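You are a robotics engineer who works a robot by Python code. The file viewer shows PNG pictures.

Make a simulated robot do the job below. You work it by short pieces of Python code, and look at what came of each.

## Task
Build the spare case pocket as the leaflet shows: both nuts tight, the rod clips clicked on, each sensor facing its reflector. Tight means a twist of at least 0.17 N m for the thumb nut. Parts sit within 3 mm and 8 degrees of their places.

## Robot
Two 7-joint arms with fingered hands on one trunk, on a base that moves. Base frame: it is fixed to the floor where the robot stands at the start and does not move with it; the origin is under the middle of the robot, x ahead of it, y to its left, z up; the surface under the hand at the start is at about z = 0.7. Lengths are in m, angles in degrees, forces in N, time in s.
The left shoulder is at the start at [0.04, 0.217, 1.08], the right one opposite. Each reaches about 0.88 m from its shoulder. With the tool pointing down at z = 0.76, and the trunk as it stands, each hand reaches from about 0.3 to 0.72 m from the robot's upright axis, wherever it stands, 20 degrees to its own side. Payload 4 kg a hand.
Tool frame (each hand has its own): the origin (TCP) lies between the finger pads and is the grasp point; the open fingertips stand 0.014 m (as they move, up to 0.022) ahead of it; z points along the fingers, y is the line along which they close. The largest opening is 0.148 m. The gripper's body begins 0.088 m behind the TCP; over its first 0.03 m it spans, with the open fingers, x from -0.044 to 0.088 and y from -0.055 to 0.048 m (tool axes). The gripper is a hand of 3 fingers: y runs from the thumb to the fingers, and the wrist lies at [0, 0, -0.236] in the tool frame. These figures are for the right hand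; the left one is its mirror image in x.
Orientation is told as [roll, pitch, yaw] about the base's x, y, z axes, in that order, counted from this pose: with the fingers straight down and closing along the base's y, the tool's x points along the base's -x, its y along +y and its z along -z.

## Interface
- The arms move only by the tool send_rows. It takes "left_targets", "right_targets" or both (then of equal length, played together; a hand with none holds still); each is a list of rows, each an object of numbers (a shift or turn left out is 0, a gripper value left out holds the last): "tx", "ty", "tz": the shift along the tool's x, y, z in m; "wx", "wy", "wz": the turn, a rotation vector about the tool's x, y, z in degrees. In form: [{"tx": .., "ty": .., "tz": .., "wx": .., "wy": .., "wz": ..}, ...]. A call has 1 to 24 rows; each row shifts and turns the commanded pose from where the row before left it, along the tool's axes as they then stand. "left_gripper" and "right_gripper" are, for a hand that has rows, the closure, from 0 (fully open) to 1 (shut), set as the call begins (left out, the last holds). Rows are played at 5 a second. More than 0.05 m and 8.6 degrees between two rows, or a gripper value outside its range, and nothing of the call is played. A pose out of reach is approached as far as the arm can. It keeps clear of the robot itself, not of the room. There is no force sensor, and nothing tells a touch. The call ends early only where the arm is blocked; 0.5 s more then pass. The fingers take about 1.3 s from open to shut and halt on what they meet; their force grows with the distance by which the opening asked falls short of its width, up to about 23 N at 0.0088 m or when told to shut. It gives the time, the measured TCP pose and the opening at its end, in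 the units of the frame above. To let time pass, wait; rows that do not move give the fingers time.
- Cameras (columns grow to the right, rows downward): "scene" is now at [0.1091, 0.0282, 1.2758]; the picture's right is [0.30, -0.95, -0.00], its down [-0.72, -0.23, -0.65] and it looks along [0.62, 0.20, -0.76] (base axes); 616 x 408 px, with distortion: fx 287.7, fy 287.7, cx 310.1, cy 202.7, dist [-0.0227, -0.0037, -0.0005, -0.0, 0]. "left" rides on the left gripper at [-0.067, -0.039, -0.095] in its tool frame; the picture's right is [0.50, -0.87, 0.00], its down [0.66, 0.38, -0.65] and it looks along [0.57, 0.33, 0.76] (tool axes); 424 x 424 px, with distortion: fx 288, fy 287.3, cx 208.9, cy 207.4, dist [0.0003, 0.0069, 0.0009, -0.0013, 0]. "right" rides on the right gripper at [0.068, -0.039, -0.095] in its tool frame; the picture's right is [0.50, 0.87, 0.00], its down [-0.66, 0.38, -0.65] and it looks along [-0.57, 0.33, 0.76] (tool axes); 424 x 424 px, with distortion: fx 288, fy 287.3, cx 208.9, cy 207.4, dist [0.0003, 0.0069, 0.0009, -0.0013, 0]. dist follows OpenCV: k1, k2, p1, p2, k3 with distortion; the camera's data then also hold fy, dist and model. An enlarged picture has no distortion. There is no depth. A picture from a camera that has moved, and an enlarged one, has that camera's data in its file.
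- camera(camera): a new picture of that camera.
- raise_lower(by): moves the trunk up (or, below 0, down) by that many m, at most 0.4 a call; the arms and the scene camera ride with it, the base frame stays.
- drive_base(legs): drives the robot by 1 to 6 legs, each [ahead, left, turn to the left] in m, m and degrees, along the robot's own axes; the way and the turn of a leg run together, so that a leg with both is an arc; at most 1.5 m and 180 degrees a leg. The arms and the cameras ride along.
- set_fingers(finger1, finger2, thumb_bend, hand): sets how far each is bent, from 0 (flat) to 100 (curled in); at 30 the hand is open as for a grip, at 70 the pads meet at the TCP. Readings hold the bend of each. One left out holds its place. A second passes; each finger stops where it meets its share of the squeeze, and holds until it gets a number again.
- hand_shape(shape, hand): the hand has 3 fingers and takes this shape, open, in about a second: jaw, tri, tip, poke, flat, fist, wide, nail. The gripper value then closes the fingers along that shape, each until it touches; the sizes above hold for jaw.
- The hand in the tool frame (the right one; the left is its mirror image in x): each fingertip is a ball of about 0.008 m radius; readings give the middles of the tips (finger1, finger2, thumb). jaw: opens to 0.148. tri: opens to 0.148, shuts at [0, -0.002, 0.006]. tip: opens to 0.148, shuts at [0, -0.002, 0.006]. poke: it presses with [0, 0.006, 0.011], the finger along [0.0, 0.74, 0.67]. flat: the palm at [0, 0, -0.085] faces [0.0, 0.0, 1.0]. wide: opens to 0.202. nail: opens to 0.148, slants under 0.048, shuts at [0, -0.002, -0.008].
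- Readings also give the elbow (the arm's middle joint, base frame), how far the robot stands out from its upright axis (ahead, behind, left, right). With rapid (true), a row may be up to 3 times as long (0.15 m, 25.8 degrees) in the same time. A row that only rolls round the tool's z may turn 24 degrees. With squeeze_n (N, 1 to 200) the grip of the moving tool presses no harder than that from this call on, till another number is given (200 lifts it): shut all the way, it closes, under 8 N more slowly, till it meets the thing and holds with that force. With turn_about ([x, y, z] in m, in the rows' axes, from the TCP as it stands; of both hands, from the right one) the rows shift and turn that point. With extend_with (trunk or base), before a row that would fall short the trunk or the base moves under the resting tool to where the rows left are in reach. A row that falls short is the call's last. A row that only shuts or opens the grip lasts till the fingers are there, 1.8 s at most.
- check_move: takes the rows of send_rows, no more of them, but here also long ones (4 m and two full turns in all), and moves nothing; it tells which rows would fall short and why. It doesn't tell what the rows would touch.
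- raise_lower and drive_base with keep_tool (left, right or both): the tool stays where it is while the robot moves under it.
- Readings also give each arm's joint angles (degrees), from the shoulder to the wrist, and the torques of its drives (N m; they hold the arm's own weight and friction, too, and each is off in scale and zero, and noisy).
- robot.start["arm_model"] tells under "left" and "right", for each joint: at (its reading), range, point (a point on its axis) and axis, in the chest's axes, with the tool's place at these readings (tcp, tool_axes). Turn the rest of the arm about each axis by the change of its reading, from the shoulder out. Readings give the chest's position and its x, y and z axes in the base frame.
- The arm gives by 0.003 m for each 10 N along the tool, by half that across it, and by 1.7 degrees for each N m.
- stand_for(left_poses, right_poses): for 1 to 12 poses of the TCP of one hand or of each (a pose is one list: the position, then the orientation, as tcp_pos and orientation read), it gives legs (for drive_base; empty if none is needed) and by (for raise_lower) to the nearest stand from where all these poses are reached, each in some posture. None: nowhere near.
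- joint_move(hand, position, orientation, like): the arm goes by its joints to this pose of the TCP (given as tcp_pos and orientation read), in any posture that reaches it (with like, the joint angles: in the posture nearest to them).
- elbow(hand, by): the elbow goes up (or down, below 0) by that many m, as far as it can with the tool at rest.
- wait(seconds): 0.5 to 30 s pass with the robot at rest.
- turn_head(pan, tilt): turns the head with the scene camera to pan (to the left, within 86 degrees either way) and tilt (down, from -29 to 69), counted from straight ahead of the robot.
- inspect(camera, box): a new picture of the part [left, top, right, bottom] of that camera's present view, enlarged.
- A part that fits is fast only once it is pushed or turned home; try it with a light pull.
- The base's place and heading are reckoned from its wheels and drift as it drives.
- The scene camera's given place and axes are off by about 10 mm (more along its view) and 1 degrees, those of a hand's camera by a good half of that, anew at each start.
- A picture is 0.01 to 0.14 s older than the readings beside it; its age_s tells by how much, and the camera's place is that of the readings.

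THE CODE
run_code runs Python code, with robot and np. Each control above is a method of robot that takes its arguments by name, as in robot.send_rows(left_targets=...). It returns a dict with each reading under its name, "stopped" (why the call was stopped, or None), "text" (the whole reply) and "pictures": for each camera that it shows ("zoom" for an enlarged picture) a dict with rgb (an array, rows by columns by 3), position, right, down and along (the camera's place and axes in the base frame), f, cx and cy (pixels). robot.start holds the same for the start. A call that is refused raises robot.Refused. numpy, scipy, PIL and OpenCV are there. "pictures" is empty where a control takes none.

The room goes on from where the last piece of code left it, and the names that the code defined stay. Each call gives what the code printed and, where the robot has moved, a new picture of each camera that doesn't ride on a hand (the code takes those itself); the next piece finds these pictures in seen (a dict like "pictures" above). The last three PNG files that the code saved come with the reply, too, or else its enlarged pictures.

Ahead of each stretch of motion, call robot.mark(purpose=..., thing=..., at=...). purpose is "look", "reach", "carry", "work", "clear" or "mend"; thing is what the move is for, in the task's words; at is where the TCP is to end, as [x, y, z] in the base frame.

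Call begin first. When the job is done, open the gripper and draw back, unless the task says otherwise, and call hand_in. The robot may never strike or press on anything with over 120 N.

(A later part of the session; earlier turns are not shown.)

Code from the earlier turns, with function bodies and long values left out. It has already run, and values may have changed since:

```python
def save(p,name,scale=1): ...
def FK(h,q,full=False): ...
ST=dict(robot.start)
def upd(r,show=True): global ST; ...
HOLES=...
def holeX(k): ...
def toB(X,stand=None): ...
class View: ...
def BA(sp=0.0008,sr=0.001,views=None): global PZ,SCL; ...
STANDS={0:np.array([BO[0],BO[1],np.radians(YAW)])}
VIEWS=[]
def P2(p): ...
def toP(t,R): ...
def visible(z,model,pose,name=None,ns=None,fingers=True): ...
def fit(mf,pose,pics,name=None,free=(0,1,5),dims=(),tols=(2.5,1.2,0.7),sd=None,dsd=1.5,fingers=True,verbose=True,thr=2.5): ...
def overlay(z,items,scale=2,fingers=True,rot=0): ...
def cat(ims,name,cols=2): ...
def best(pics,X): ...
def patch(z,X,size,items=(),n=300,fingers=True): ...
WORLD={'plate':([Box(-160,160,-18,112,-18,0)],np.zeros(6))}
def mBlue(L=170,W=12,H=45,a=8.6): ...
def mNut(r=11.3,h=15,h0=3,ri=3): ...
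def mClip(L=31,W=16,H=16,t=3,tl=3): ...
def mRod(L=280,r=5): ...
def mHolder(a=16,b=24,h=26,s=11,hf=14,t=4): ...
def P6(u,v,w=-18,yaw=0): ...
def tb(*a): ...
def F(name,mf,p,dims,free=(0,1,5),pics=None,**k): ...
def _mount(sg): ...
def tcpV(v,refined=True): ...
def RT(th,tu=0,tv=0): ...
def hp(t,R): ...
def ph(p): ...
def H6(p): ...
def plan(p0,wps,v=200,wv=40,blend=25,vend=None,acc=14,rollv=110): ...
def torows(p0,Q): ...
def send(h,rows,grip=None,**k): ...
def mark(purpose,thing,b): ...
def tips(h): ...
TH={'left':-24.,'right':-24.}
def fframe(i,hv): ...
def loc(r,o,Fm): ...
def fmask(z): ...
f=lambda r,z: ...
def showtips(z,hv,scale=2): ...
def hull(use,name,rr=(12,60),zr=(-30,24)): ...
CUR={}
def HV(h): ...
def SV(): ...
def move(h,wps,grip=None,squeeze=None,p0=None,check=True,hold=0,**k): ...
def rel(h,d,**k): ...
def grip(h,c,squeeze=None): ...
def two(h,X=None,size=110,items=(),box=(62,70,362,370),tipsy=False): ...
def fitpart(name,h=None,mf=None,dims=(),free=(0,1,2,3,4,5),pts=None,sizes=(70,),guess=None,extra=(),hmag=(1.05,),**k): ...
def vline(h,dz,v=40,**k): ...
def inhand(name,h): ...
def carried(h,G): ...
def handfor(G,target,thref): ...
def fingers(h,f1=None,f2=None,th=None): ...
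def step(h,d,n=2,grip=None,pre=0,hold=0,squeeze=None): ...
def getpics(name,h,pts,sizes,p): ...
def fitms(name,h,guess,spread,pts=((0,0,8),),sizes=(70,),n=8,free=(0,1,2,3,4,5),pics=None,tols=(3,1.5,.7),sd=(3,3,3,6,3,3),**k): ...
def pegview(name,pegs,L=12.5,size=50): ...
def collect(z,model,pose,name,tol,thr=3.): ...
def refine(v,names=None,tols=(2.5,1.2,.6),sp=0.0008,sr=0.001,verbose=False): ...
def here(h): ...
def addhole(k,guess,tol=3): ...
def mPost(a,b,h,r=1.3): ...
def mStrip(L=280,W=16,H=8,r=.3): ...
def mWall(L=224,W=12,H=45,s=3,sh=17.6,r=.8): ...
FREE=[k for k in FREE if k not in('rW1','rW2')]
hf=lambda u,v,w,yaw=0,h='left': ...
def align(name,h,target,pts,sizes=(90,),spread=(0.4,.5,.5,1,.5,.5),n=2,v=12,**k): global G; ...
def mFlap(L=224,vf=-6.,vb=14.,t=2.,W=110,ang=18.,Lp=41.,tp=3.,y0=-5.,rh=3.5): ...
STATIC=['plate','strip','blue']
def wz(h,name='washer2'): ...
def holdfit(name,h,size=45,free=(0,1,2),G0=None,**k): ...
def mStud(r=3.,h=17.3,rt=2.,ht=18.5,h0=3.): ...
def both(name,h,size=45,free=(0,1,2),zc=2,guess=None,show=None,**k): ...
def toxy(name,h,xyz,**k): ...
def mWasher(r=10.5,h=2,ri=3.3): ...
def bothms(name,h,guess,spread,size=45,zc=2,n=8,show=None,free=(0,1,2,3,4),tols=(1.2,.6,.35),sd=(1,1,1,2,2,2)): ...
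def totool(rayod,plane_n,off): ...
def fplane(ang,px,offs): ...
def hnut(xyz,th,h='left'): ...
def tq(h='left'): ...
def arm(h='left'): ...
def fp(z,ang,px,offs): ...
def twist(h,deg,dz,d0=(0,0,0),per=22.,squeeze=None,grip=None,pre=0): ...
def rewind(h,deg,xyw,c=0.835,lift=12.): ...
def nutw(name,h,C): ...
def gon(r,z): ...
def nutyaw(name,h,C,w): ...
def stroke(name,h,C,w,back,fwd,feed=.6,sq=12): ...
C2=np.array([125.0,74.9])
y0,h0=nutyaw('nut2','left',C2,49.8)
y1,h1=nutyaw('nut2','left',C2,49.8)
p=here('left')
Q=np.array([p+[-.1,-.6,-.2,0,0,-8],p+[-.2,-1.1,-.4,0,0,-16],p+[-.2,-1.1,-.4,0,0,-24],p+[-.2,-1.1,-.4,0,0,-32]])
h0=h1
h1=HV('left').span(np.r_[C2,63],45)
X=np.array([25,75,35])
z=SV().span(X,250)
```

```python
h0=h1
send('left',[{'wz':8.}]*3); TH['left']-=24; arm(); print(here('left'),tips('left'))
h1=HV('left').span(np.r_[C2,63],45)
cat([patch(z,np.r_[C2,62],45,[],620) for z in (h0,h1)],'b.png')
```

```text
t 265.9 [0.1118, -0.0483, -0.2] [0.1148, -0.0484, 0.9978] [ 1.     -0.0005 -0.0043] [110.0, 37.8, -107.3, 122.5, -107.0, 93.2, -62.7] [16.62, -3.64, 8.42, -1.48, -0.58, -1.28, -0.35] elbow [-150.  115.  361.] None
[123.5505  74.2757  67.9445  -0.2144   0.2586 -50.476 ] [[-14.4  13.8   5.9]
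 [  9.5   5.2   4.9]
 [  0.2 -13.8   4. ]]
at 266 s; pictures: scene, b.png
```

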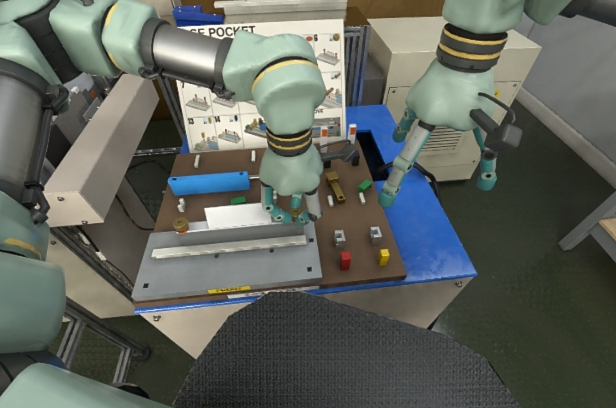

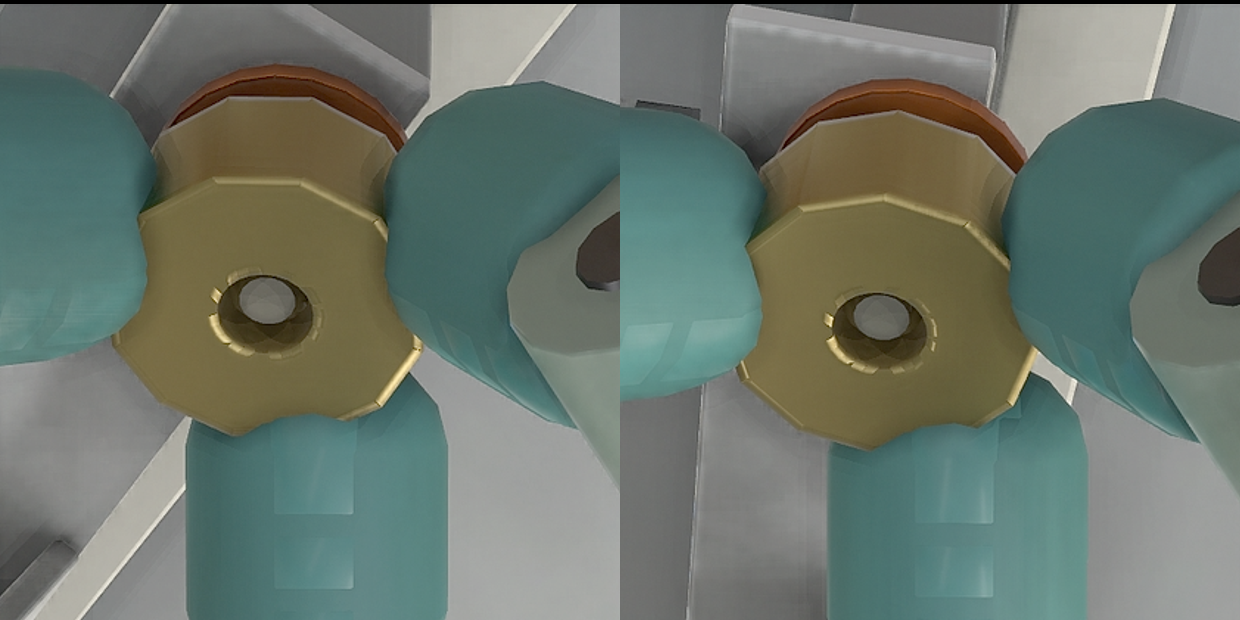

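```python
WORLD['nut2']=(WORLD['nut2'][0],np.r_[C2,50.2,0,0,0])
mark('clear','second thumb nut',(125,85,125))
p=here('left')
Q=plan(p,[p+[.8,.6,20,0,0,0],[125,85,125,0,0,-40]],v=90,blend=8)
send('left',[{}]*2+torows(p,Q),0.80,squeeze_n=12); TH['left']=-40; arm(); print(here('left'))
S_=STATIC[:]; STATIC[:]=['plate','strip','blue']
sv=SV(); hv=HV('left')
pics=[sv.span(np.array([25,75,35]),250),sv.span(np.array([-60,75,35]),100),sv.span(np.array([110,75,35]),100),hv.span(np.array([110,75,35]),110)]
print(WORLD['wall'][1],WORLD['flap'][1])
for k in ('wall','flap'):
    q,_=fit(*WORLD[k],pics,k,free=(0,1,2,3,5),tols=(3,1.5,.7,.4)); WORLD[k]=(WORLD[k][0],q)
cat([patch(pics[0],np.array([25,75,35]),250,[(k,*WORLD[k]) for k in ['wall','flap','nut1','nut2']],1100)],'a.png',1)
cat([patch(pics[3],np.array([110,75,35]),110,[(k,*WORLD[k]) for k in ['wall','flap','nut2']],800)],'b.png',1)
```

```text
t 268.8 [0.1118, -0.0483, -0.2] [0.1146, -0.0492, 0.9978] [ 1.     -0.0007 -0.0046] [115.9, 38.1, -104.3, 118.4, -102.0, 99.1, -59.9] [14.86, -2.47, 6.68, -1.77, -0.05, 0.02, -0.02] elbow [-154.  106.  391.] None
[126.2972  85.4559 125.4608   0.1801  -0.158  -40.5245]
[24.6997 74.2176 -0.047  -0.4978  0.0105 -0.1825] [24.9769 74.8234 45.7246  0.6854  0.189  -0.1446]
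wall pose [25.3  74.44 -1.51 -0.98  0.01  0.04]  sd [0.05 0.14 0.2  0.29 0.04] n 235 med 0.11
flap pose [25.99 74.72 45.48 -0.08  0.19  0.46]  sd [0.03 0.04 0.05 0.09 0.03] n 857 med 0.10
at 269 s; pictures: scene, a.png, b.png
```

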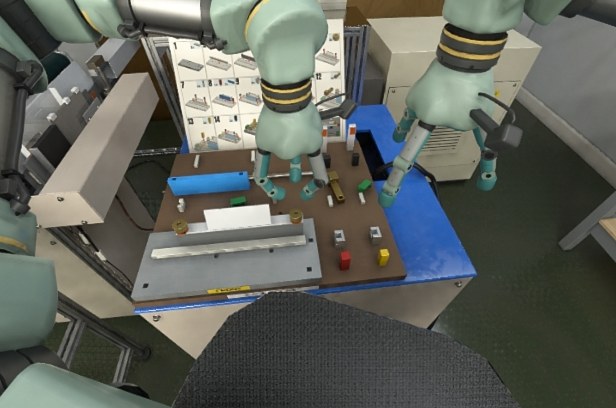

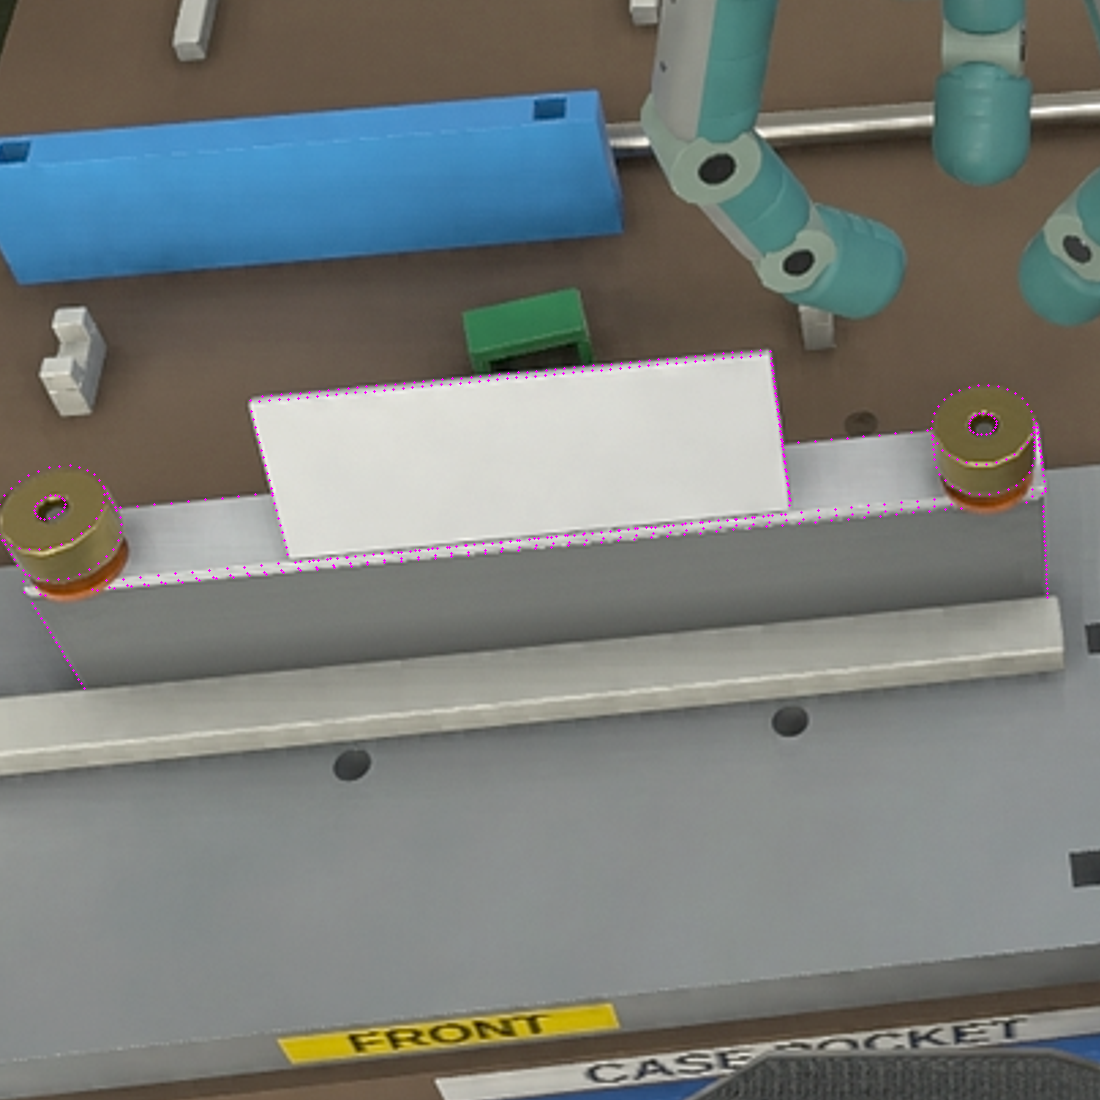

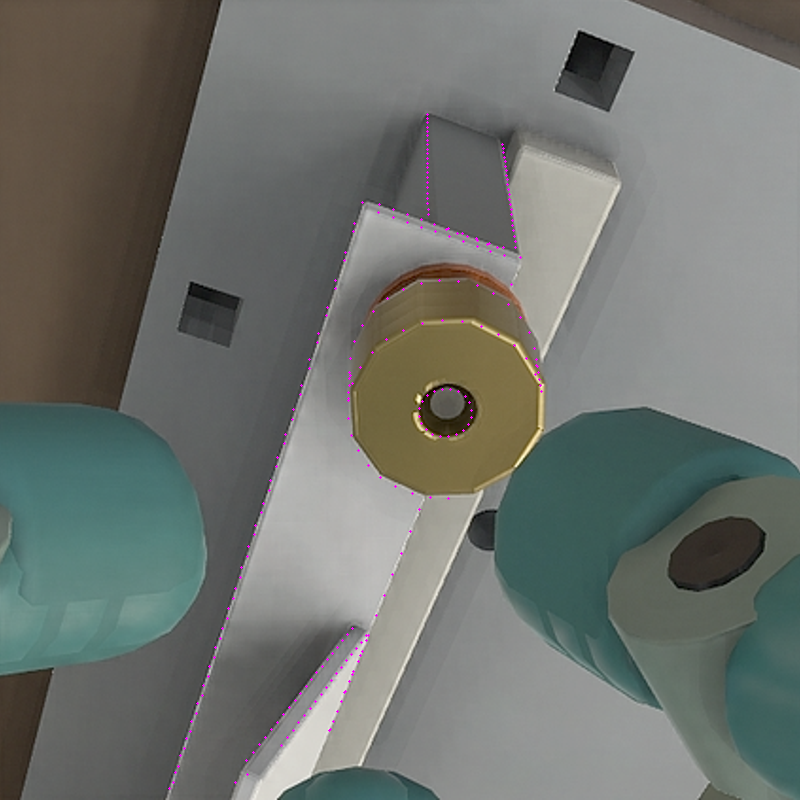

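```python
WORLD['wall']=(WORLD['wall'][0],np.array([25.3,74.7,0,0,0,0.04])); STATIC[:]=['plate','strip','blue','flap']
q=np.array(ST['left_joint angles'])
for j4 in (10,30,60,100,130,136,140,143):
    qq=q.copy(); qq[3]=j4; X_,R_,P_,A_=FK('left',qq,True); wr=X_-R_[:,2]*.236; print(j4,round(np.linalg.norm(wr-P_[1])*1e3))
ch=toB(np.array(ST['chest position'])); print('chest',ch, 'axis',toB(np.array([*ST['robot x, y, heading'][:2],.7345])))
pts={'refl1':(214,343,45),'refl2':(284,343,45),'refl2up':(284,343,75),'hR1':(-47,102,63),'hR2':(97,102,63),'red':(204,7.5,18),'redup':(204,7.5,60),'redp':(150,60,36),'blue':(-56,232,20),'bluep':(25,45,40),'h1':(204,60,5),'h2':(274,60,5),'hL':(-140,0,22),'hR':(140,0,22),'rod':(46,257,-17),'rodp':(0,0,20),'clip1':(6,181,-1),'clip2':(288,196,-1),'clipL':(-140,0,30),'slider':(217,225,5),'sliderp':(-110,0,30),'yellow':(274,7.5,15),'yelp':(-110,60,48),'s2':(284,283,8),'sp1':(-47,45,72),'sp2':(97,45,72)}
for (u,v,hd,dz) in [(200,-345,0,0),(230,-345,0,0),(260,-358,0,0),(230,-370,-10,0),(260,-350,10,0),(300,-345,24,0),(330,-345,24,0),(230,-358,0,50),(260,-358,0,50)]:
    a=np.radians(65.6+hd); f=np.array([np.cos(a),np.sin(a)]); l=np.array([-f[1],f[0]]); S=np.r_[np.array([u,v])+f*38+l*215,265+dz]
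    D={k:int(np.linalg.norm(np.array(p_)+[0,0,236]-S)) for k,p_ in pts.items()}; srt=sorted(D.items(),key=lambda a:a[1])
    print((u,v,hd,dz),'shoulder',np.round(S),srt[:5],srt[-3:])
sL3=robot.start['pictures']['scene']; save(sL3,'a.png',2)
```

```text
10 646
30 637
60 589
100 464
130 336
136 308
140 288
143 274
chest [  98.5568 -354.7851  263.7971] axis [  96.5806 -356.9714   -0.0456]
(200, -345, 0, 0) shoulder [  20. -222.  265.] [('rodp', 222), ('hR', 252), ('sliderp', 256), ('bluep', 266), ('hL', 273)] [('refl1', 597), ('refl2', 623), ('refl2up', 624)]
(230, -345, 0, 0) shoulder [  50. -222.  265.] [('rodp', 227), ('hR', 239), ('bluep', 267), ('sliderp', 273), ('sp2', 274)] [('refl1', 588), ('refl2', 611), ('refl2up', 612)]
(260, -358, 0, 0) shoulder [  80. -235.  265.] [('hR', 242), ('rodp', 247), ('red', 272), ('redup', 273), ('sp2', 283)] [('refl1', 593), ('refl2', 612), ('refl2up', 614)]
(230, -370, -10, 0) shoulder [  74. -217.  265.] [('hR', 227), ('rodp', 229), ('red', 259), ('redup', 261), ('bluep', 266)] [('refl1', 577), ('refl2', 598), ('refl2up', 599)]
(260, -350, 10, 0) shoulder [  61. -260.  265.] [('rodp', 266), ('hR', 271), ('red', 303), ('redup', 304), ('bluep', 307)] [('refl1', 621), ('refl2', 642), ('refl2up', 644)]
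(300, -345, 24, 0) shoulder [  85. -305.  265.] [('hR', 310), ('rodp', 317), ('red', 334), ('redup', 336), ('sp2', 353)] [('refl1', 661), ('refl2', 678), ('refl2up', 679)]
(330, -345, 24, 0) shoulder [ 115. -305.  265.] [('hR', 306), ('red', 325), ('redup', 326), ('rodp', 326), ('yellow', 351)] [('refl1', 656), ('refl2', 670), ('refl2up', 671)]
(230, -358, 0, 50) shoulder [  50. -235.  315.] [('rodp', 246), ('hR', 257), ('bluep', 283), ('sp2', 283), ('redup', 287)] [('refl1', 601), ('refl2up', 623), ('refl2', 624)]
(260, -358, 0, 50) shoulder [  80. -235.  315.] [('hR', 248), ('rodp', 254), ('redup', 272), ('red', 278), ('sp2', 280)] [('refl1', 593), ('refl2up', 612), ('refl2', 613)]
at 269 s; pictures: a.png
```

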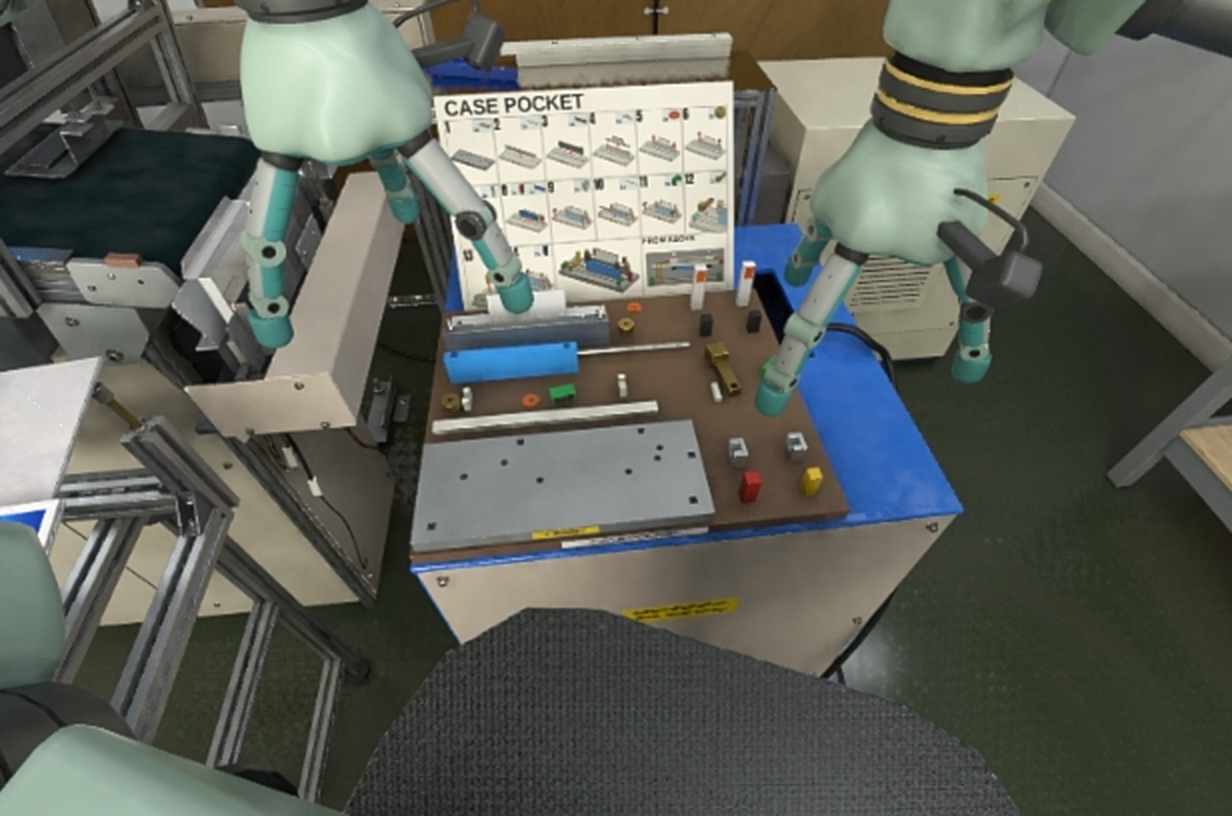

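```python
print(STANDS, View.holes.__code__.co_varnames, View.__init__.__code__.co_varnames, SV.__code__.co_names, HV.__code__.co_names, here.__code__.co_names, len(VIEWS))
for k in ('refl1','refl2','red','yellow','sens1','sens2','holder1','clip1','rod','blue'): print(k,np.round(WORLD[k][1],2))
print({k:np.round(holeX(k),2).tolist() for k in HOLES})
mark('reach','first reflector post',(214,345,50))
upd(robot.drive_base(legs=[[0.065,-0.139,0]])); arm()
STAND=2; STANDS[2]=np.array(STANDS[1]).copy() if not isinstance(STANDS[1],(list,dict)) else type(STANDS[1])(STANDS[1])
print(STANDS)
```

```text
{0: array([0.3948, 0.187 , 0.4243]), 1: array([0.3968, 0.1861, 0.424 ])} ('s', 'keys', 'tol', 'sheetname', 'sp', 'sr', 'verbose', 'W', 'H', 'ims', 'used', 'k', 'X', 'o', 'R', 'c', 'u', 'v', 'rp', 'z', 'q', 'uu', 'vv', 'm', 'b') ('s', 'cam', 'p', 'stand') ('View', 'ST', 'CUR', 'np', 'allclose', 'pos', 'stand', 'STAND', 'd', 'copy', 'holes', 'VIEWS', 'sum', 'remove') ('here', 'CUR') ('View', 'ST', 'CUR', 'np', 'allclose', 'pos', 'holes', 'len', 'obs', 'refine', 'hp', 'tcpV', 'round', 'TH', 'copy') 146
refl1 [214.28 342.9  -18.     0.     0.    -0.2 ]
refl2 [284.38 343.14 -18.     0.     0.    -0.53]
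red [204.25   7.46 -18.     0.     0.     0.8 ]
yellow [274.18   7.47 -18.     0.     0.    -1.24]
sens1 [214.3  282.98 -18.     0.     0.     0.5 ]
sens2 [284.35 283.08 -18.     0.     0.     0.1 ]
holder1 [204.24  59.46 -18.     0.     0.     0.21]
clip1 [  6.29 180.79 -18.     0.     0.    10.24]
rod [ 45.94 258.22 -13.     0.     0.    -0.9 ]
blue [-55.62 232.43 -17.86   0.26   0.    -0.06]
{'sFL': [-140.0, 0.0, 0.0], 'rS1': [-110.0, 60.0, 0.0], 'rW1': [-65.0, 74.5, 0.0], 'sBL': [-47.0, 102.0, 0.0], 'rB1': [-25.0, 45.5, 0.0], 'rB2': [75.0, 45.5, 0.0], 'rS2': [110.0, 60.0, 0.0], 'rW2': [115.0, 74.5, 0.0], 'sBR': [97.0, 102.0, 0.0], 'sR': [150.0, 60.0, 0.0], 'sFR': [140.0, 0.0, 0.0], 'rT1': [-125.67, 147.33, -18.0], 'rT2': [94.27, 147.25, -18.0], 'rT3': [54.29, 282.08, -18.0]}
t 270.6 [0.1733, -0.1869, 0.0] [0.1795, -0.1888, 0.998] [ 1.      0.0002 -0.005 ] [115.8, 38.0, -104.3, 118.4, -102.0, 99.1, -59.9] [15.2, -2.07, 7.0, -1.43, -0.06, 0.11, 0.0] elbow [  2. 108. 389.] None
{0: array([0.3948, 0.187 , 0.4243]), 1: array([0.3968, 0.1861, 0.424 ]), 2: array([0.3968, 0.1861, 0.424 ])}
at 271 s; pictures: scene
```

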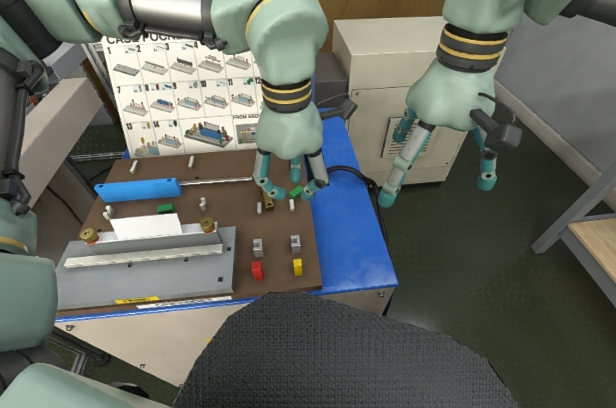

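```python
print(list(HOLES), FREE)
vs=View('scene'); vs.holes(tol=7,sp=.005,sr=.01,sheetname='a.png',verbose=True)
vl=View('left'); vl.holes(tol=7,sp=.005,sr=.01,sheetname='b.png',verbose=True)
print(vs.obs.keys() if hasattr(vs.obs,'keys') else len(vs.obs), vl.obs.keys() if hasattr(vl.obs,'keys') else len(vl.obs), len(VIEWS))
```

```text
['sFL', 'rS1', 'rW1', 'sBL', 'rB1', 'rB2', 'rS2', 'rW2', 'sBR', 'sR', 'sFR', 'rT1', 'rT2', 'rT3'] ['sFL', 'sBL', 'rB1', 'rB2', 'sBR', 'sR', 'sFR', 'rT1', 'rT2', 'rT3']
scene holes ['rB2', 'sR', 'sFR', 'rT1', 'rT3'] d mm [-1.    1.14 -0.39] deg [ 0.007 -0.02  -0.065] res 0.06
left holes ['sFL', 'sBL', 'rB1', 'sBR', 'sFR', 'rT1', 'rT2'] d mm [-0.77 -1.37  0.21] deg [-0.028 -0.038 -0.03 ] res 0.12
dict_keys(['rB2', 'sR', 'sFR', 'rT1', 'rT3']) dict_keys(['sFL', 'sBL', 'rB1', 'sBR', 'sFR', 'rT1', 'rT2']) 148
at 271 s; pictures: a.png, b.png
```

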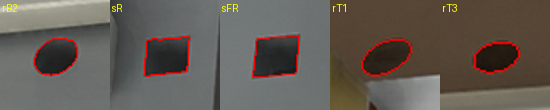

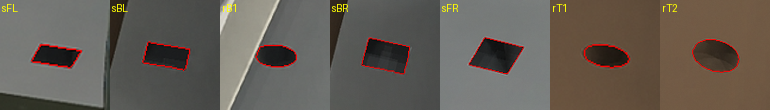

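```python
import time; t0=time.time()
print(STANDS[2]); BA(); print(STANDS[2],time.time()-t0)
CUR.clear() if False else None
print(CUR.keys())
```

```text
[0.3968 0.1861 0.424 ]
scene dt [ 0.75 -0.71  5.45] dr [ 0.47 -0.46  0.02] sd [0.51 0.9  1.02] [0.03 0.04 0.04]
left dt [3.09 0.01 2.08] dr [0.06 0.15 0.15] sd [0.13 0.81 0.92] [0.01 0.03 0.03]
right dt [-0.75  1.11 -2.69] dr [-0.38  0.19 -0.4 ] sd [0.58 0.99 1.05] [0.07 0.06 0.06]
PZ 0.7343 (0.0012) scale 1.0010 (0.0007)
stand 0 [0.3959 0.187 ] 24.44 sd [0.57 0.58]
stand 1 [0.3972 0.1863] 24.45 sd [0.12 0.12]
stand 2 [0.3972 0.1862] 24.50 sd [0.67 0.68]
views 148 dev rms mm [0.6  0.57 0.53] deg [0.028 0.026 0.045] res rms 0.034 max 0.413 mm
[0.3972 0.1862 0.4275] 12.72236156463623
dict_keys(['left', 'scene', 'right'])
at 271 s; pictures: none, as the robot has not moved
```

```python
for k in list(CUR): del CUR[k]
print(here('left'))
move('left',[(214.3,345.4,100,30),(214.3,345.4,76,30)],grip=0.784,v=170,blend=18); arm()
X=np.array([214.3,343,25]); pics=[SV().span(X,110),HV('left').span(X,100)]
print(WORLD['refl1'][0])
q,_=fit(*WORLD['refl1'],pics,'refl1',free=(0,1,3,4,5)); WORLD['refl1']=(WORLD['refl1'][0],q)
cat([patch(z,X,100,[('refl1',*WORLD['refl1'])],620) for z in pics],'a.png'); save(HV('left').full,'b.png',2)
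```

```text
[279.2494  86.5913 124.9582   0.1488  -0.0848 -40.702 ]
left rows 12 at [212.99 346.32  76.08  -0.15  -0.14  29.77] err [-1.31  0.92  0.08 -0.15 -0.14 -0.23] holes 4 width 31.5 t 273.9
t 273.9 [0.1733, -0.1867, 0.0] [0.1804, -0.1869, 0.9976] [ 1.      0.0005 -0.0052] [104.2, 34.0, -111.5, 58.3, -104.6, 102.3, -46.2] [20.39, -1.98, 6.03, -1.5, -0.03, 0.06, 0.01] elbow [ 33. 129. 329.] None
[{'k': 'b', 'r': np.float64(0.07804211586915379), 'lo': array([-7.9067, -5.6492,  0.    ]), 'hi': array([ 7.9067,  5.6492, 70.2437]), 'R': array([[1., 0., 0.],
       [0., 1., 0.],
       [0., 0., 1.]]), 't': array([0., 0., 0.])}]
refl1 pose [214.08 342.62 -18.     1.9    0.3   -0.28]  sd [0.07 0.08 0.09 0.08 0.39] n 215 med 0.18
at 274 s; pictures: scene, a.png, b.png
```

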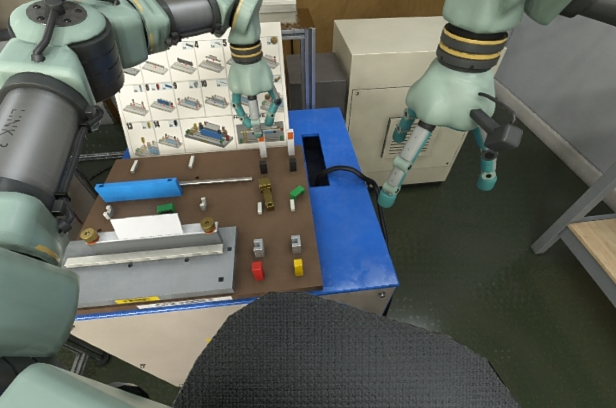

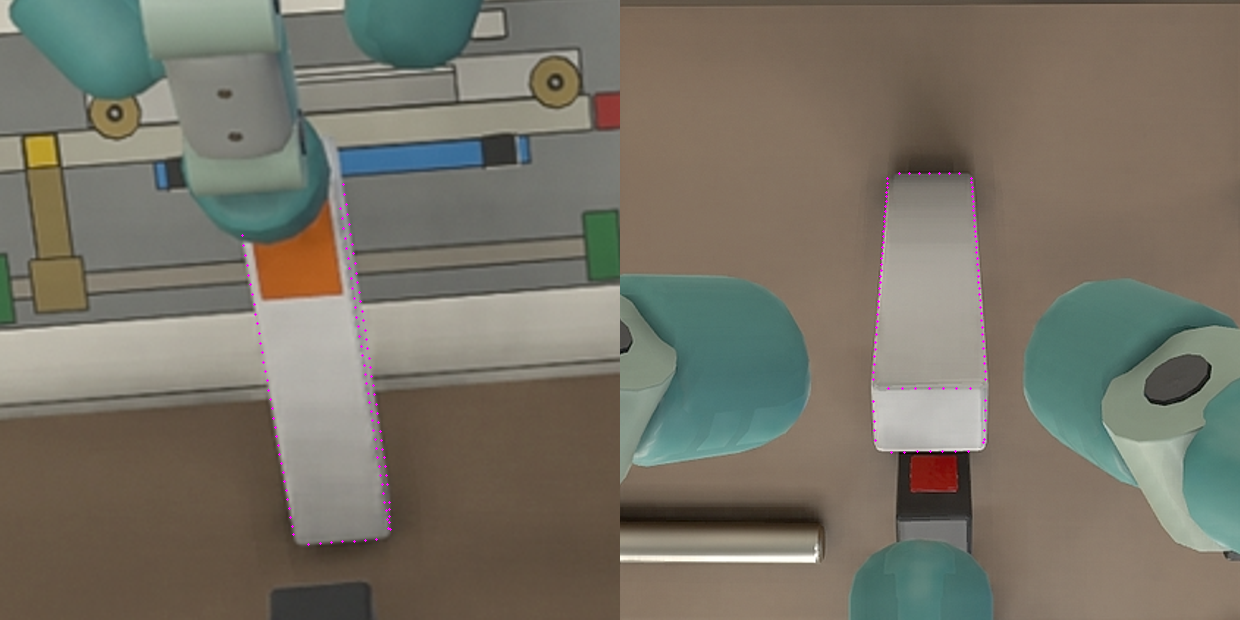

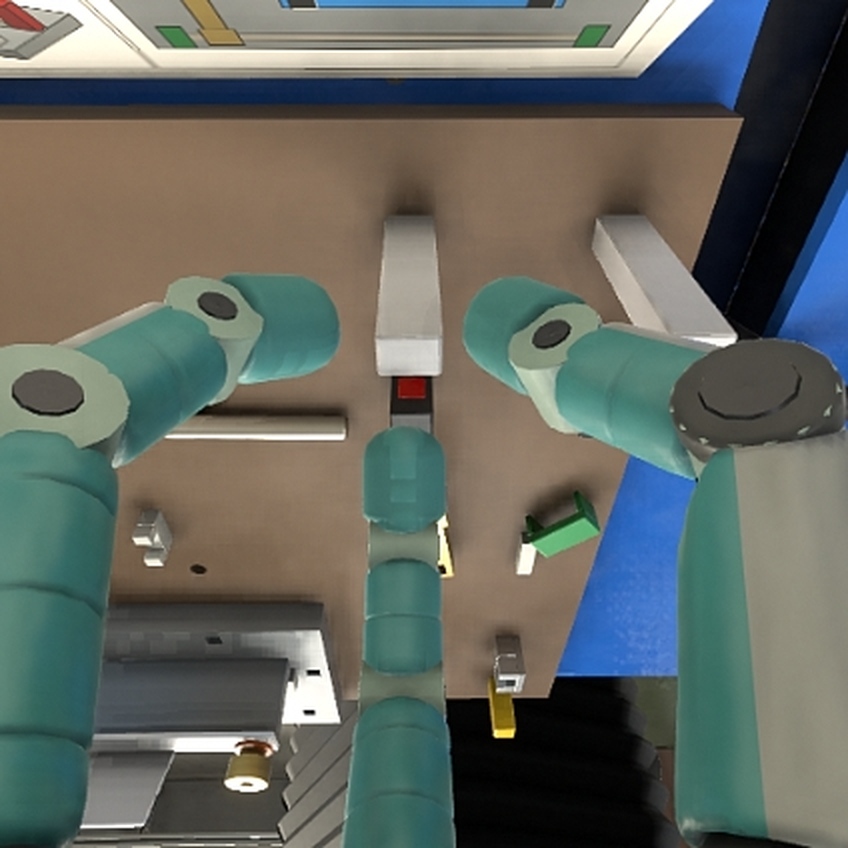

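```python
q,d=fit(lambda a,b,h:mPost(a,b,h,0.8),P6(214.2,343),pics,'refl1',free=(0,1,5),dims=(16,12,69),tols=(3,1.5,.7,.4)); print(q,d)
WORLD['refl1']=(mPost(*d,0.8),q)
cat([patch(z,X,100,[('refl1',*WORLD['refl1'])],700) for z in pics],'a.png')
X2=np.array([284.3,343,25]); pics2=[SV().span(X2,110),HV('left').span(X2,100)]
q2,d2=fit(lambda a,b,h:mPost(a,b,h,0.8),P6(284.3,343),pics2,'refl2',free=(0,1,5),dims=(16,12,69),tols=(3,1.5,.7,.4)); print(q2,d2)
```

```text
refl1 pose [214.38 342.92 -18.     0.     0.    -0.01] dims [15.99 10.86 74.09] sd [0.04 0.1  0.51 0.07 0.12 0.16] n 205 med 0.10
[214.379  342.924  -18.       0.       0.      -0.0105] [15.9937 10.865  74.0925]
refl2 pose [283.97 342.98 -18.     0.     0.     0.46] dims [16.25 10.92 72.7 ] sd [0.04 0.06 0.4  0.09 0.12 0.08] n 265 med 0.14
[283.9726 342.9803 -18.       0.       0.       0.4648] [16.2499 10.9211 72.7002]
at 274 s; pictures: a.png
```

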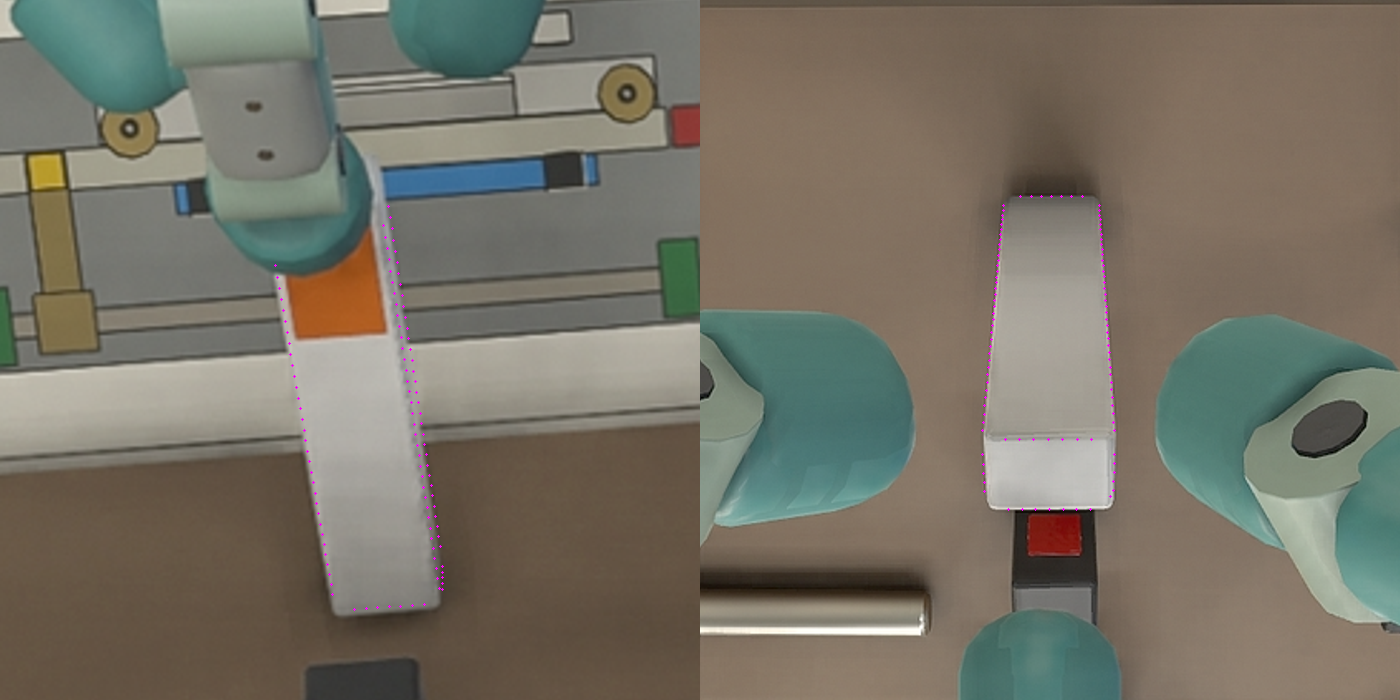

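```python
for m_,nm in ((mPost(16,12,70,.8),'70'),(mPost(16,12,72,.8),'72')):
    for z in pics2:
        q,_=fit(m_,P6(284.3,343),[z],'refl2',free=(0,1),tols=(3,1.5,.7,.4))
q,d=fit(lambda h:mPost(16,12,h,0.8),P6(284.3,343),[pics2[0]],'refl2',free=(0,1),dims=(70,),tols=(3,1.5,.7,.4))
q,d=fit(lambda h:mPost(16,12,h,0.8),P6(284.3,343),[pics2[1]],'refl2',free=(0,1),dims=(70,),tols=(3,1.5,.7,.4))
cat([patch(z,X2,100,[('refl2',mPost(16,12,70,.8),P6(284.3,343))],700) for z in pics2],'a.png')
```

```text
refl2 pose [283.91 343.22 -18.     0.     0.     0.  ]  sd [0.05 0.16] n 142 med 0.12
refl2 pose [284.46 342.4  -18.     0.     0.     0.  ]  sd [0.06 0.06] n 80 med 0.11
refl2 pose [283.89 342.44 -18.     0.     0.     0.  ]  sd [0.05 0.15] n 143 med 0.13
refl2 pose [284.49 342.35 -18.     0.     0.     0.  ]  sd [0.07 0.07] n 91 med 0.11
refl2 pose [283.89 342.36 -18.     0.     0.     0.  ] dims [70.65] sd [0.05 0.15 0.15] n 142 med 0.11
refl2 pose [284.46 342.4  -18.     0.     0.     0.  ] dims [72.71] sd [0.06 0.06 0.16] n 89 med 0.10
at 274 s; pictures: a.png
```

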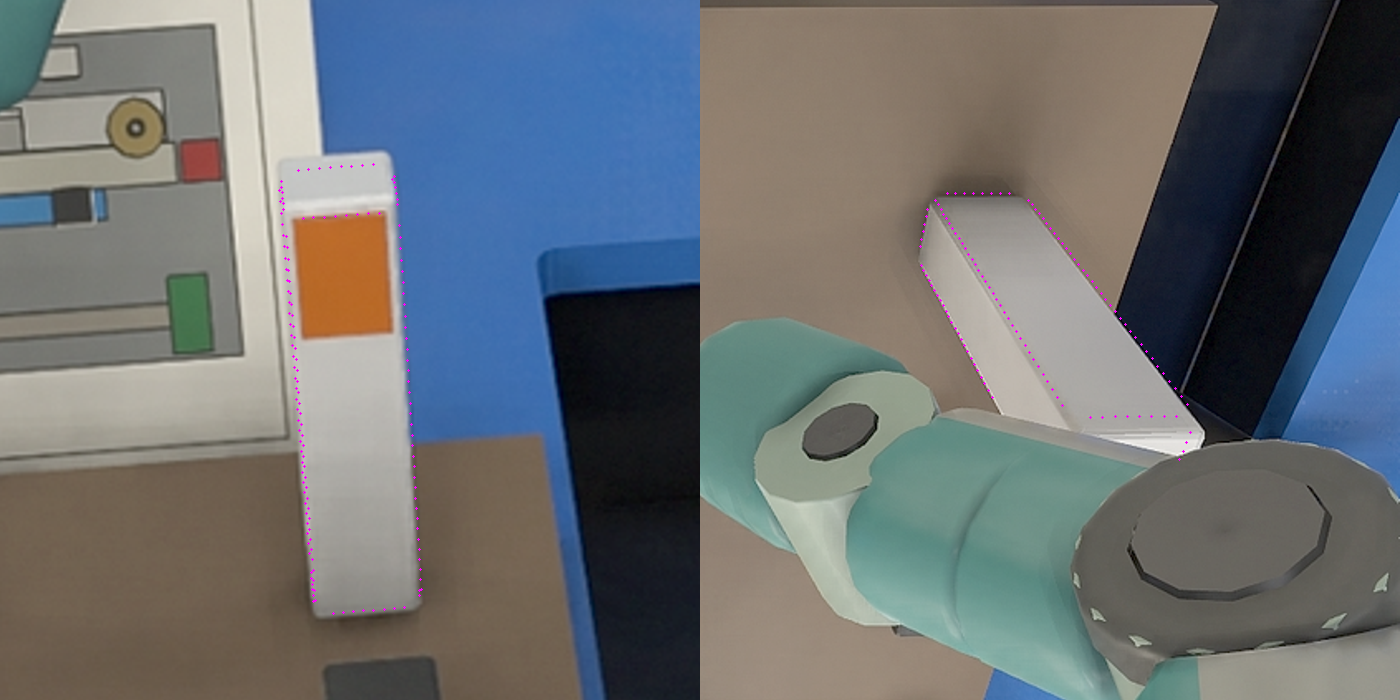

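```python
mR=mPost(16,12,73,.8)
WORLD['refl1']=(mR,P6(214.3,342.45)); WORLD['refl2']=(mR,P6(284.3,342.4))
move('left',[(214.3,344.7,51.8,30)],v=45)
grip('left',1.0,12)
def postfit(name,h,guess=None,spread=(1,1,1,1,1,2),n=4,zc=None,size=100,free=(0,1,2,3,4,5),show=(),**k):
    m,p=WORLD[name]; p=np.array(p if guess is None else guess,float); t,R=P2(p); zc=m[0]['hi'][2]/2-4 if zc is None else zc; X=t+R[:,2]*zc
    pics=[SV().span(X,size),HV(h).span(X,size*.85)]
    q,_=fitms(name,h,p,np.array(spread,float),pics=pics,n=n,free=free,tols=(2,1,.5),sd=(2,2,2,3,3,5),**k)
    cat([patch(z,X,size,[(n_,*WORLD[n_]) for n_ in [name]+list(show)],700) for z in pics],'a.png'); return q
q=postfit('refl1','left'); G=inhand('refl1','left'); print(G)
```

```text
left rows 4 at [214.55 344.85  52.44   0.28   0.3   30.23] err [0.25 0.15 0.64 0.28 0.3  0.23] holes 4 width 31.5 t 275.1
left grip 1.0 at [214.59 344.6   52.58   0.3    0.28  30.2 ] width 13.9 tips [[-12.0, 6.9, 4.6], [12.2, 8.3, 6.2], [0.5, -14.5, 5.7]] t 276.5
scores [532, 532, 532, 359]
refl1 pose [214.5  342.55 -16.94   0.92   0.36  -2.57]  sd [0.05 0.07 0.1  0.09 0.06 0.37] n 161 med 0.07
(array([ 2.2192,  0.9923, 69.5091]), array([[ 0.5412, -0.8408,  0.01  ],
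       [-0.8409, -0.5412,  0.0043],
       [ 0.0018, -0.0107, -0.9999]]))
at 277 s; pictures: scene, a.png
```

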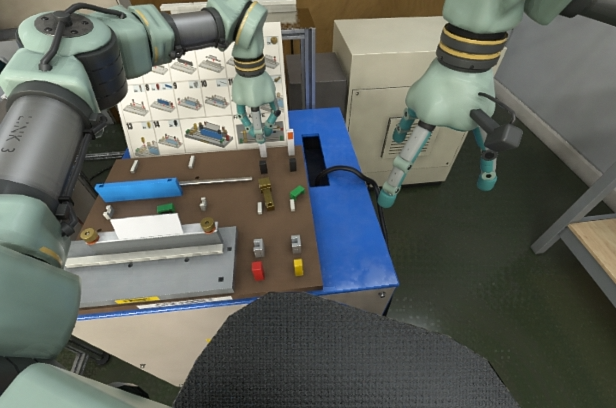

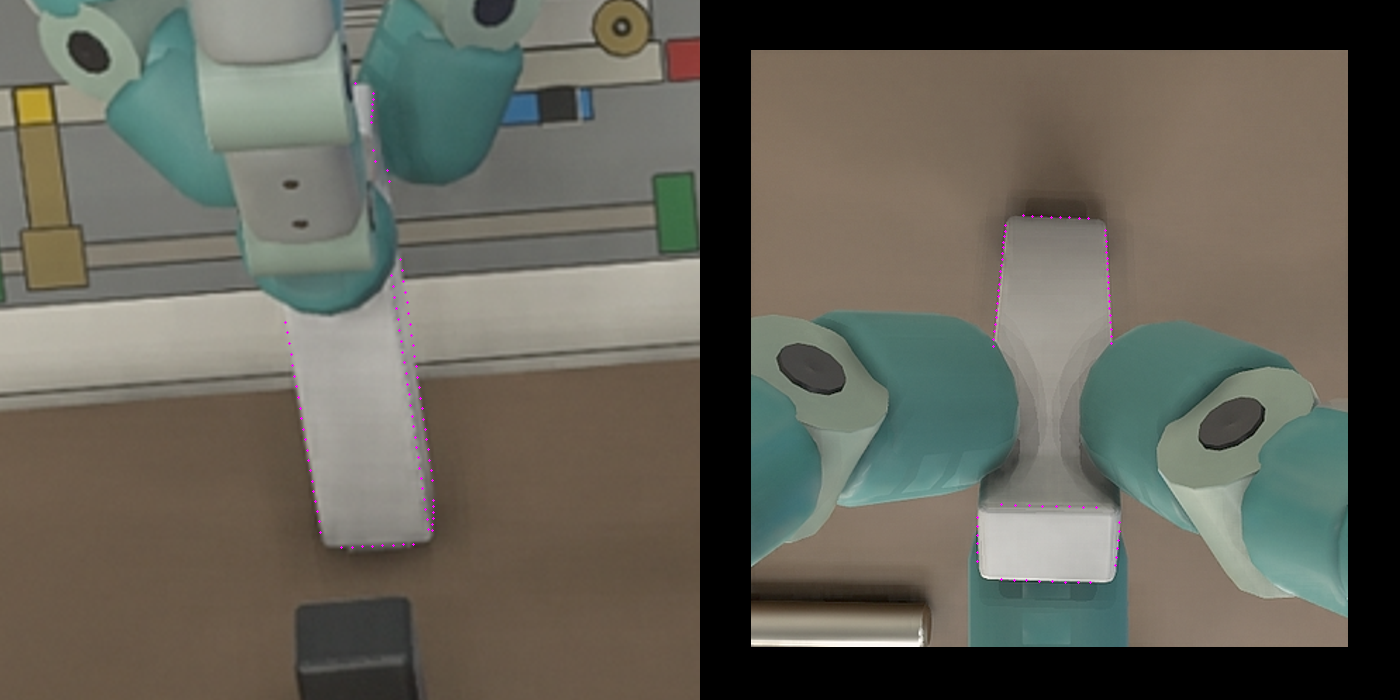

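```python
p=here('left')
tg=handfor(G,[-47,102,17.5,0,0,0],30); print(tg)
mark('carry','first reflector post',tg[:3]-[0,0,17])
move('left',[p+[0,0,26,0,0,0],[150,290,105,0,0,30],[-42,160,104,*tg[3:]],tg+[0,0,12,0,0,0],tg],v=[50,200,200,90,50],blend=14); arm()
WORLD['refl1']=(mR,carried('left',G))
q=postfit('refl1','left',size=110); print(carried('left',G)); G=inhand('refl1','left'); print(G)
hv=HV('left'); X=np.array([-47,102,8]); cat([patch(hv.span(X,45),X,45,[('refl1',*WORLD['refl1'])],700)],'b.png',1)
```

```text
[-47.4929 105.1463  86.9786  -0.6127  -0.1041  32.7677]
Traceback (most recent call last):
  File "code145", line 4, in <module>
    move('left',[p+[0,0,26,0,0,0],[150,290,105,0,0,30],[-42,160,104,*tg[3:]],tg+[0,0,12,0,0,0],tg],v=[50,200,200,90,50],blend=14); arm()
    ~~~~^^^^^^^^^^^^^^^^^^^^^^^^^^^^^^^^^^^^^^^^^^^^^^^^^^^^^^^^^^^^^^^^^^^^^^^^^^^^^^^^^^^^^^^^^^^^^^^^^^^^^^^^^^^^^^^^^^^^^^^^^
ValueError: operands could not be broadcast together with shapes (331,) (5,)
at 277 s; pictures: none, as the robot has not moved
```

```python
def plan2(p0,wps,v=200,wv=41,blend=20,acc=450):
    W=[np.array(p0,float)]+[H6(w) for w in wps]; n=len(W)-1
    v=np.broadcast_to(np.array(v,float),(n,)); b=np.broadcast_to(np.array(blend,float),(max(n-1,1),))
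    L=[max(np.linalg.norm((W[i+1]-W[i])[:3]),1e-6) for i in range(n)]
    f=[min(b[i]/L[i],.5 if i else .8) for i in range(n-1)]; g=[min(b[i]/L[i+1],.5 if i<n-2 else .8) for i in range(n-1)]
    P=[];V=[]
    for i in range(n):
        a=g[i-1] if i else 0; e=1-f[i] if i<n-1 else 1; d=W[i+1]-W[i]
        for s in np.linspace(a,e,40,endpoint=(i==n-1)): P.append(W[i]+s*d); V.append(v[i])
        if i<n-1:
            A=W[i]+e*d; B=W[i+1]; C=W[i+1]+g[i]*(W[i+2]-W[i+1])
            for s in np.linspace(0,1,24,endpoint=False): P.append((1-s)**2*A+2*s*(1-s)*B+s*s*C); V.append(v[i]*(1-s)+v[i+1]*s)
    P=np.array(P);V=np.array(V); D=np.diff(P,axis=0); dl=np.linalg.norm(D[:,:3],axis=1); dr=np.linalg.norm(D[:,3:],axis=1)
    ds=np.maximum(np.maximum(dl,dr*1.2),1e-9); vm=ds/np.maximum(np.maximum(dl/V[1:],dr/wv),1e-12)
    u=np.r_[0,np.minimum(vm[:-1],vm[1:]),0]; u[0]=u[-1]=12
    for i in range(len(ds)): u[i+1]=min(u[i+1],np.sqrt(u[i]**2+2*acc*ds[i]))
    for i in range(len(ds)-1,-1,-1): u[i]=min(u[i],np.sqrt(u[i+1]**2+2*acc*ds[i]))
    t=np.r_[0,np.cumsum(ds/np.minimum((u[1:]+u[:-1])/2,vm))]; m=max(int(np.ceil(t[-1]/.2-.05)),1); tt=np.arange(1,m+1)/m*t[-1]
    return np.array([np.interp(tt,t,P[:,k]) for k in range(6)]).T
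def go(h,wps,grip=None,squeeze=None,pre=0,hold=0,p0=None,**k):
    p=here(h) if p0 is None else np.array(p0,float); Q=plan2(p,wps,**k); rows=[{}]*pre+torows(p,Q)+[{}]*hold
    st=max(1,int(np.ceil(len(Q)/24))); sub=Q[np.r_[np.arange(st-1,len(Q)-1,st),len(Q)-1]][-24:]
    r=robot.check_move(**{h+'_targets':torows(p,sub)})
    if not r['text'].startswith('every row'): print('CHECK',r['text'][:900]); raise RuntimeError('not in reach')
    send(h,rows,grip,**({'squeeze_n':squeeze} if squeeze else {})); TH[h]=Q[-1][5]; q=here(h)
    print(h,len(rows),'rows, at',np.round(q,2),'err',np.round(q-Q[-1],2),'width %.1f'%(ST[h+'_width']*1e3),'t',ST['time'],'j',ST[h+'_joint angles'],'elbow',np.round(toB(np.array(ST[h+'_elbow']))),'tq',ST[h+'_joint torques'],ST['stopped']); return q
wps=[p+[0,0,30,0,0,0],[150,290,105,0,0,30],[-42,165,104,*tg[3:]],tg+[0,0,14,0,0,0],tg]
print(np.round(plan2(p,wps,v=[50,200,200,90,45],blend=[12,40,25,8]),1))
go('left',wps,v=[50,200,200,90,45],blend=[12,40,25,8])
WORLD['refl1']=(mR,carried('left',G))
q=postfit('refl1','left',size=110); print(carried('left',G)); G=inhand('refl1','left'); print(G)
hv=HV('left'); X=np.array([-47,102,8]); cat([patch(hv.span(X,45),X,45,[('refl1',*WORLD['refl1'])],700)],'b.png',1)
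```

```text
[[214.6 344.6  60.5   0.3   0.3  30.2]
 [214.6 344.6  70.    0.3   0.3  30.2]
 [209.4 340.2  83.7   0.3   0.3  30.2]
 [185.8 320.3  92.6   0.2   0.2  30.1]
 [157.  296.8 100.9   0.    0.   30.1]
 [126.3 274.7 104.6  -0.1  -0.   30.4]
 [ 94.5 253.9 104.7  -0.2  -0.   30.8]
 [ 62.6 233.1 104.5  -0.3  -0.   31.3]
 [ 30.7 212.3 104.4  -0.4  -0.1  31.7]
 [ -1.2 191.6 104.2  -0.5  -0.1  32.2]
 [-31.  170.5 104.   -0.6  -0.1  32.6]
 [-42.9 148.5 103.2  -0.6  -0.1  32.8]
 [-45.1 131.1 102.3  -0.6  -0.1  32.8]
 [-46.7 114.1 101.4  -0.6  -0.1  32.8]
 [-47.5 105.2  94.3  -0.6  -0.1  32.8]
 [-47.5 105.1  87.   -0.6  -0.1  32.8]]
left 16 rows, at [-48.01 104.2   87.35  -0.94  -0.36  32.98] err [-0.51 -0.95  0.37 -0.33 -0.25  0.22] width 14.0 t 280.2 j [130.9, 93.2, -116.0, 124.7, -129.4, 130.2, -46.5] elbow [-257.  -65.  262.] tq [5.11, -9.45, 6.7, -0.06, -0.05, -0.05, -0.02] None
scores [487, 487, 484, 483]
refl1 pose [-46.91 101.1   17.99   0.29  -0.49   4.48]  sd [0.07 0.08 0.06 0.08 0.07 0.44] n 118 med 0.07
[-47.1984 100.6514  17.8894  -0.332   -0.2513   0.2173]
(array([ 2.0042,  0.5028, 69.4014]), array([[ 0.4774, -0.8785,  0.0169],
       [-0.8787, -0.4772,  0.0136],
       [-0.0039, -0.0213, -0.9998]]))
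at 280 s; pictures: scene, a.png, b.png
```

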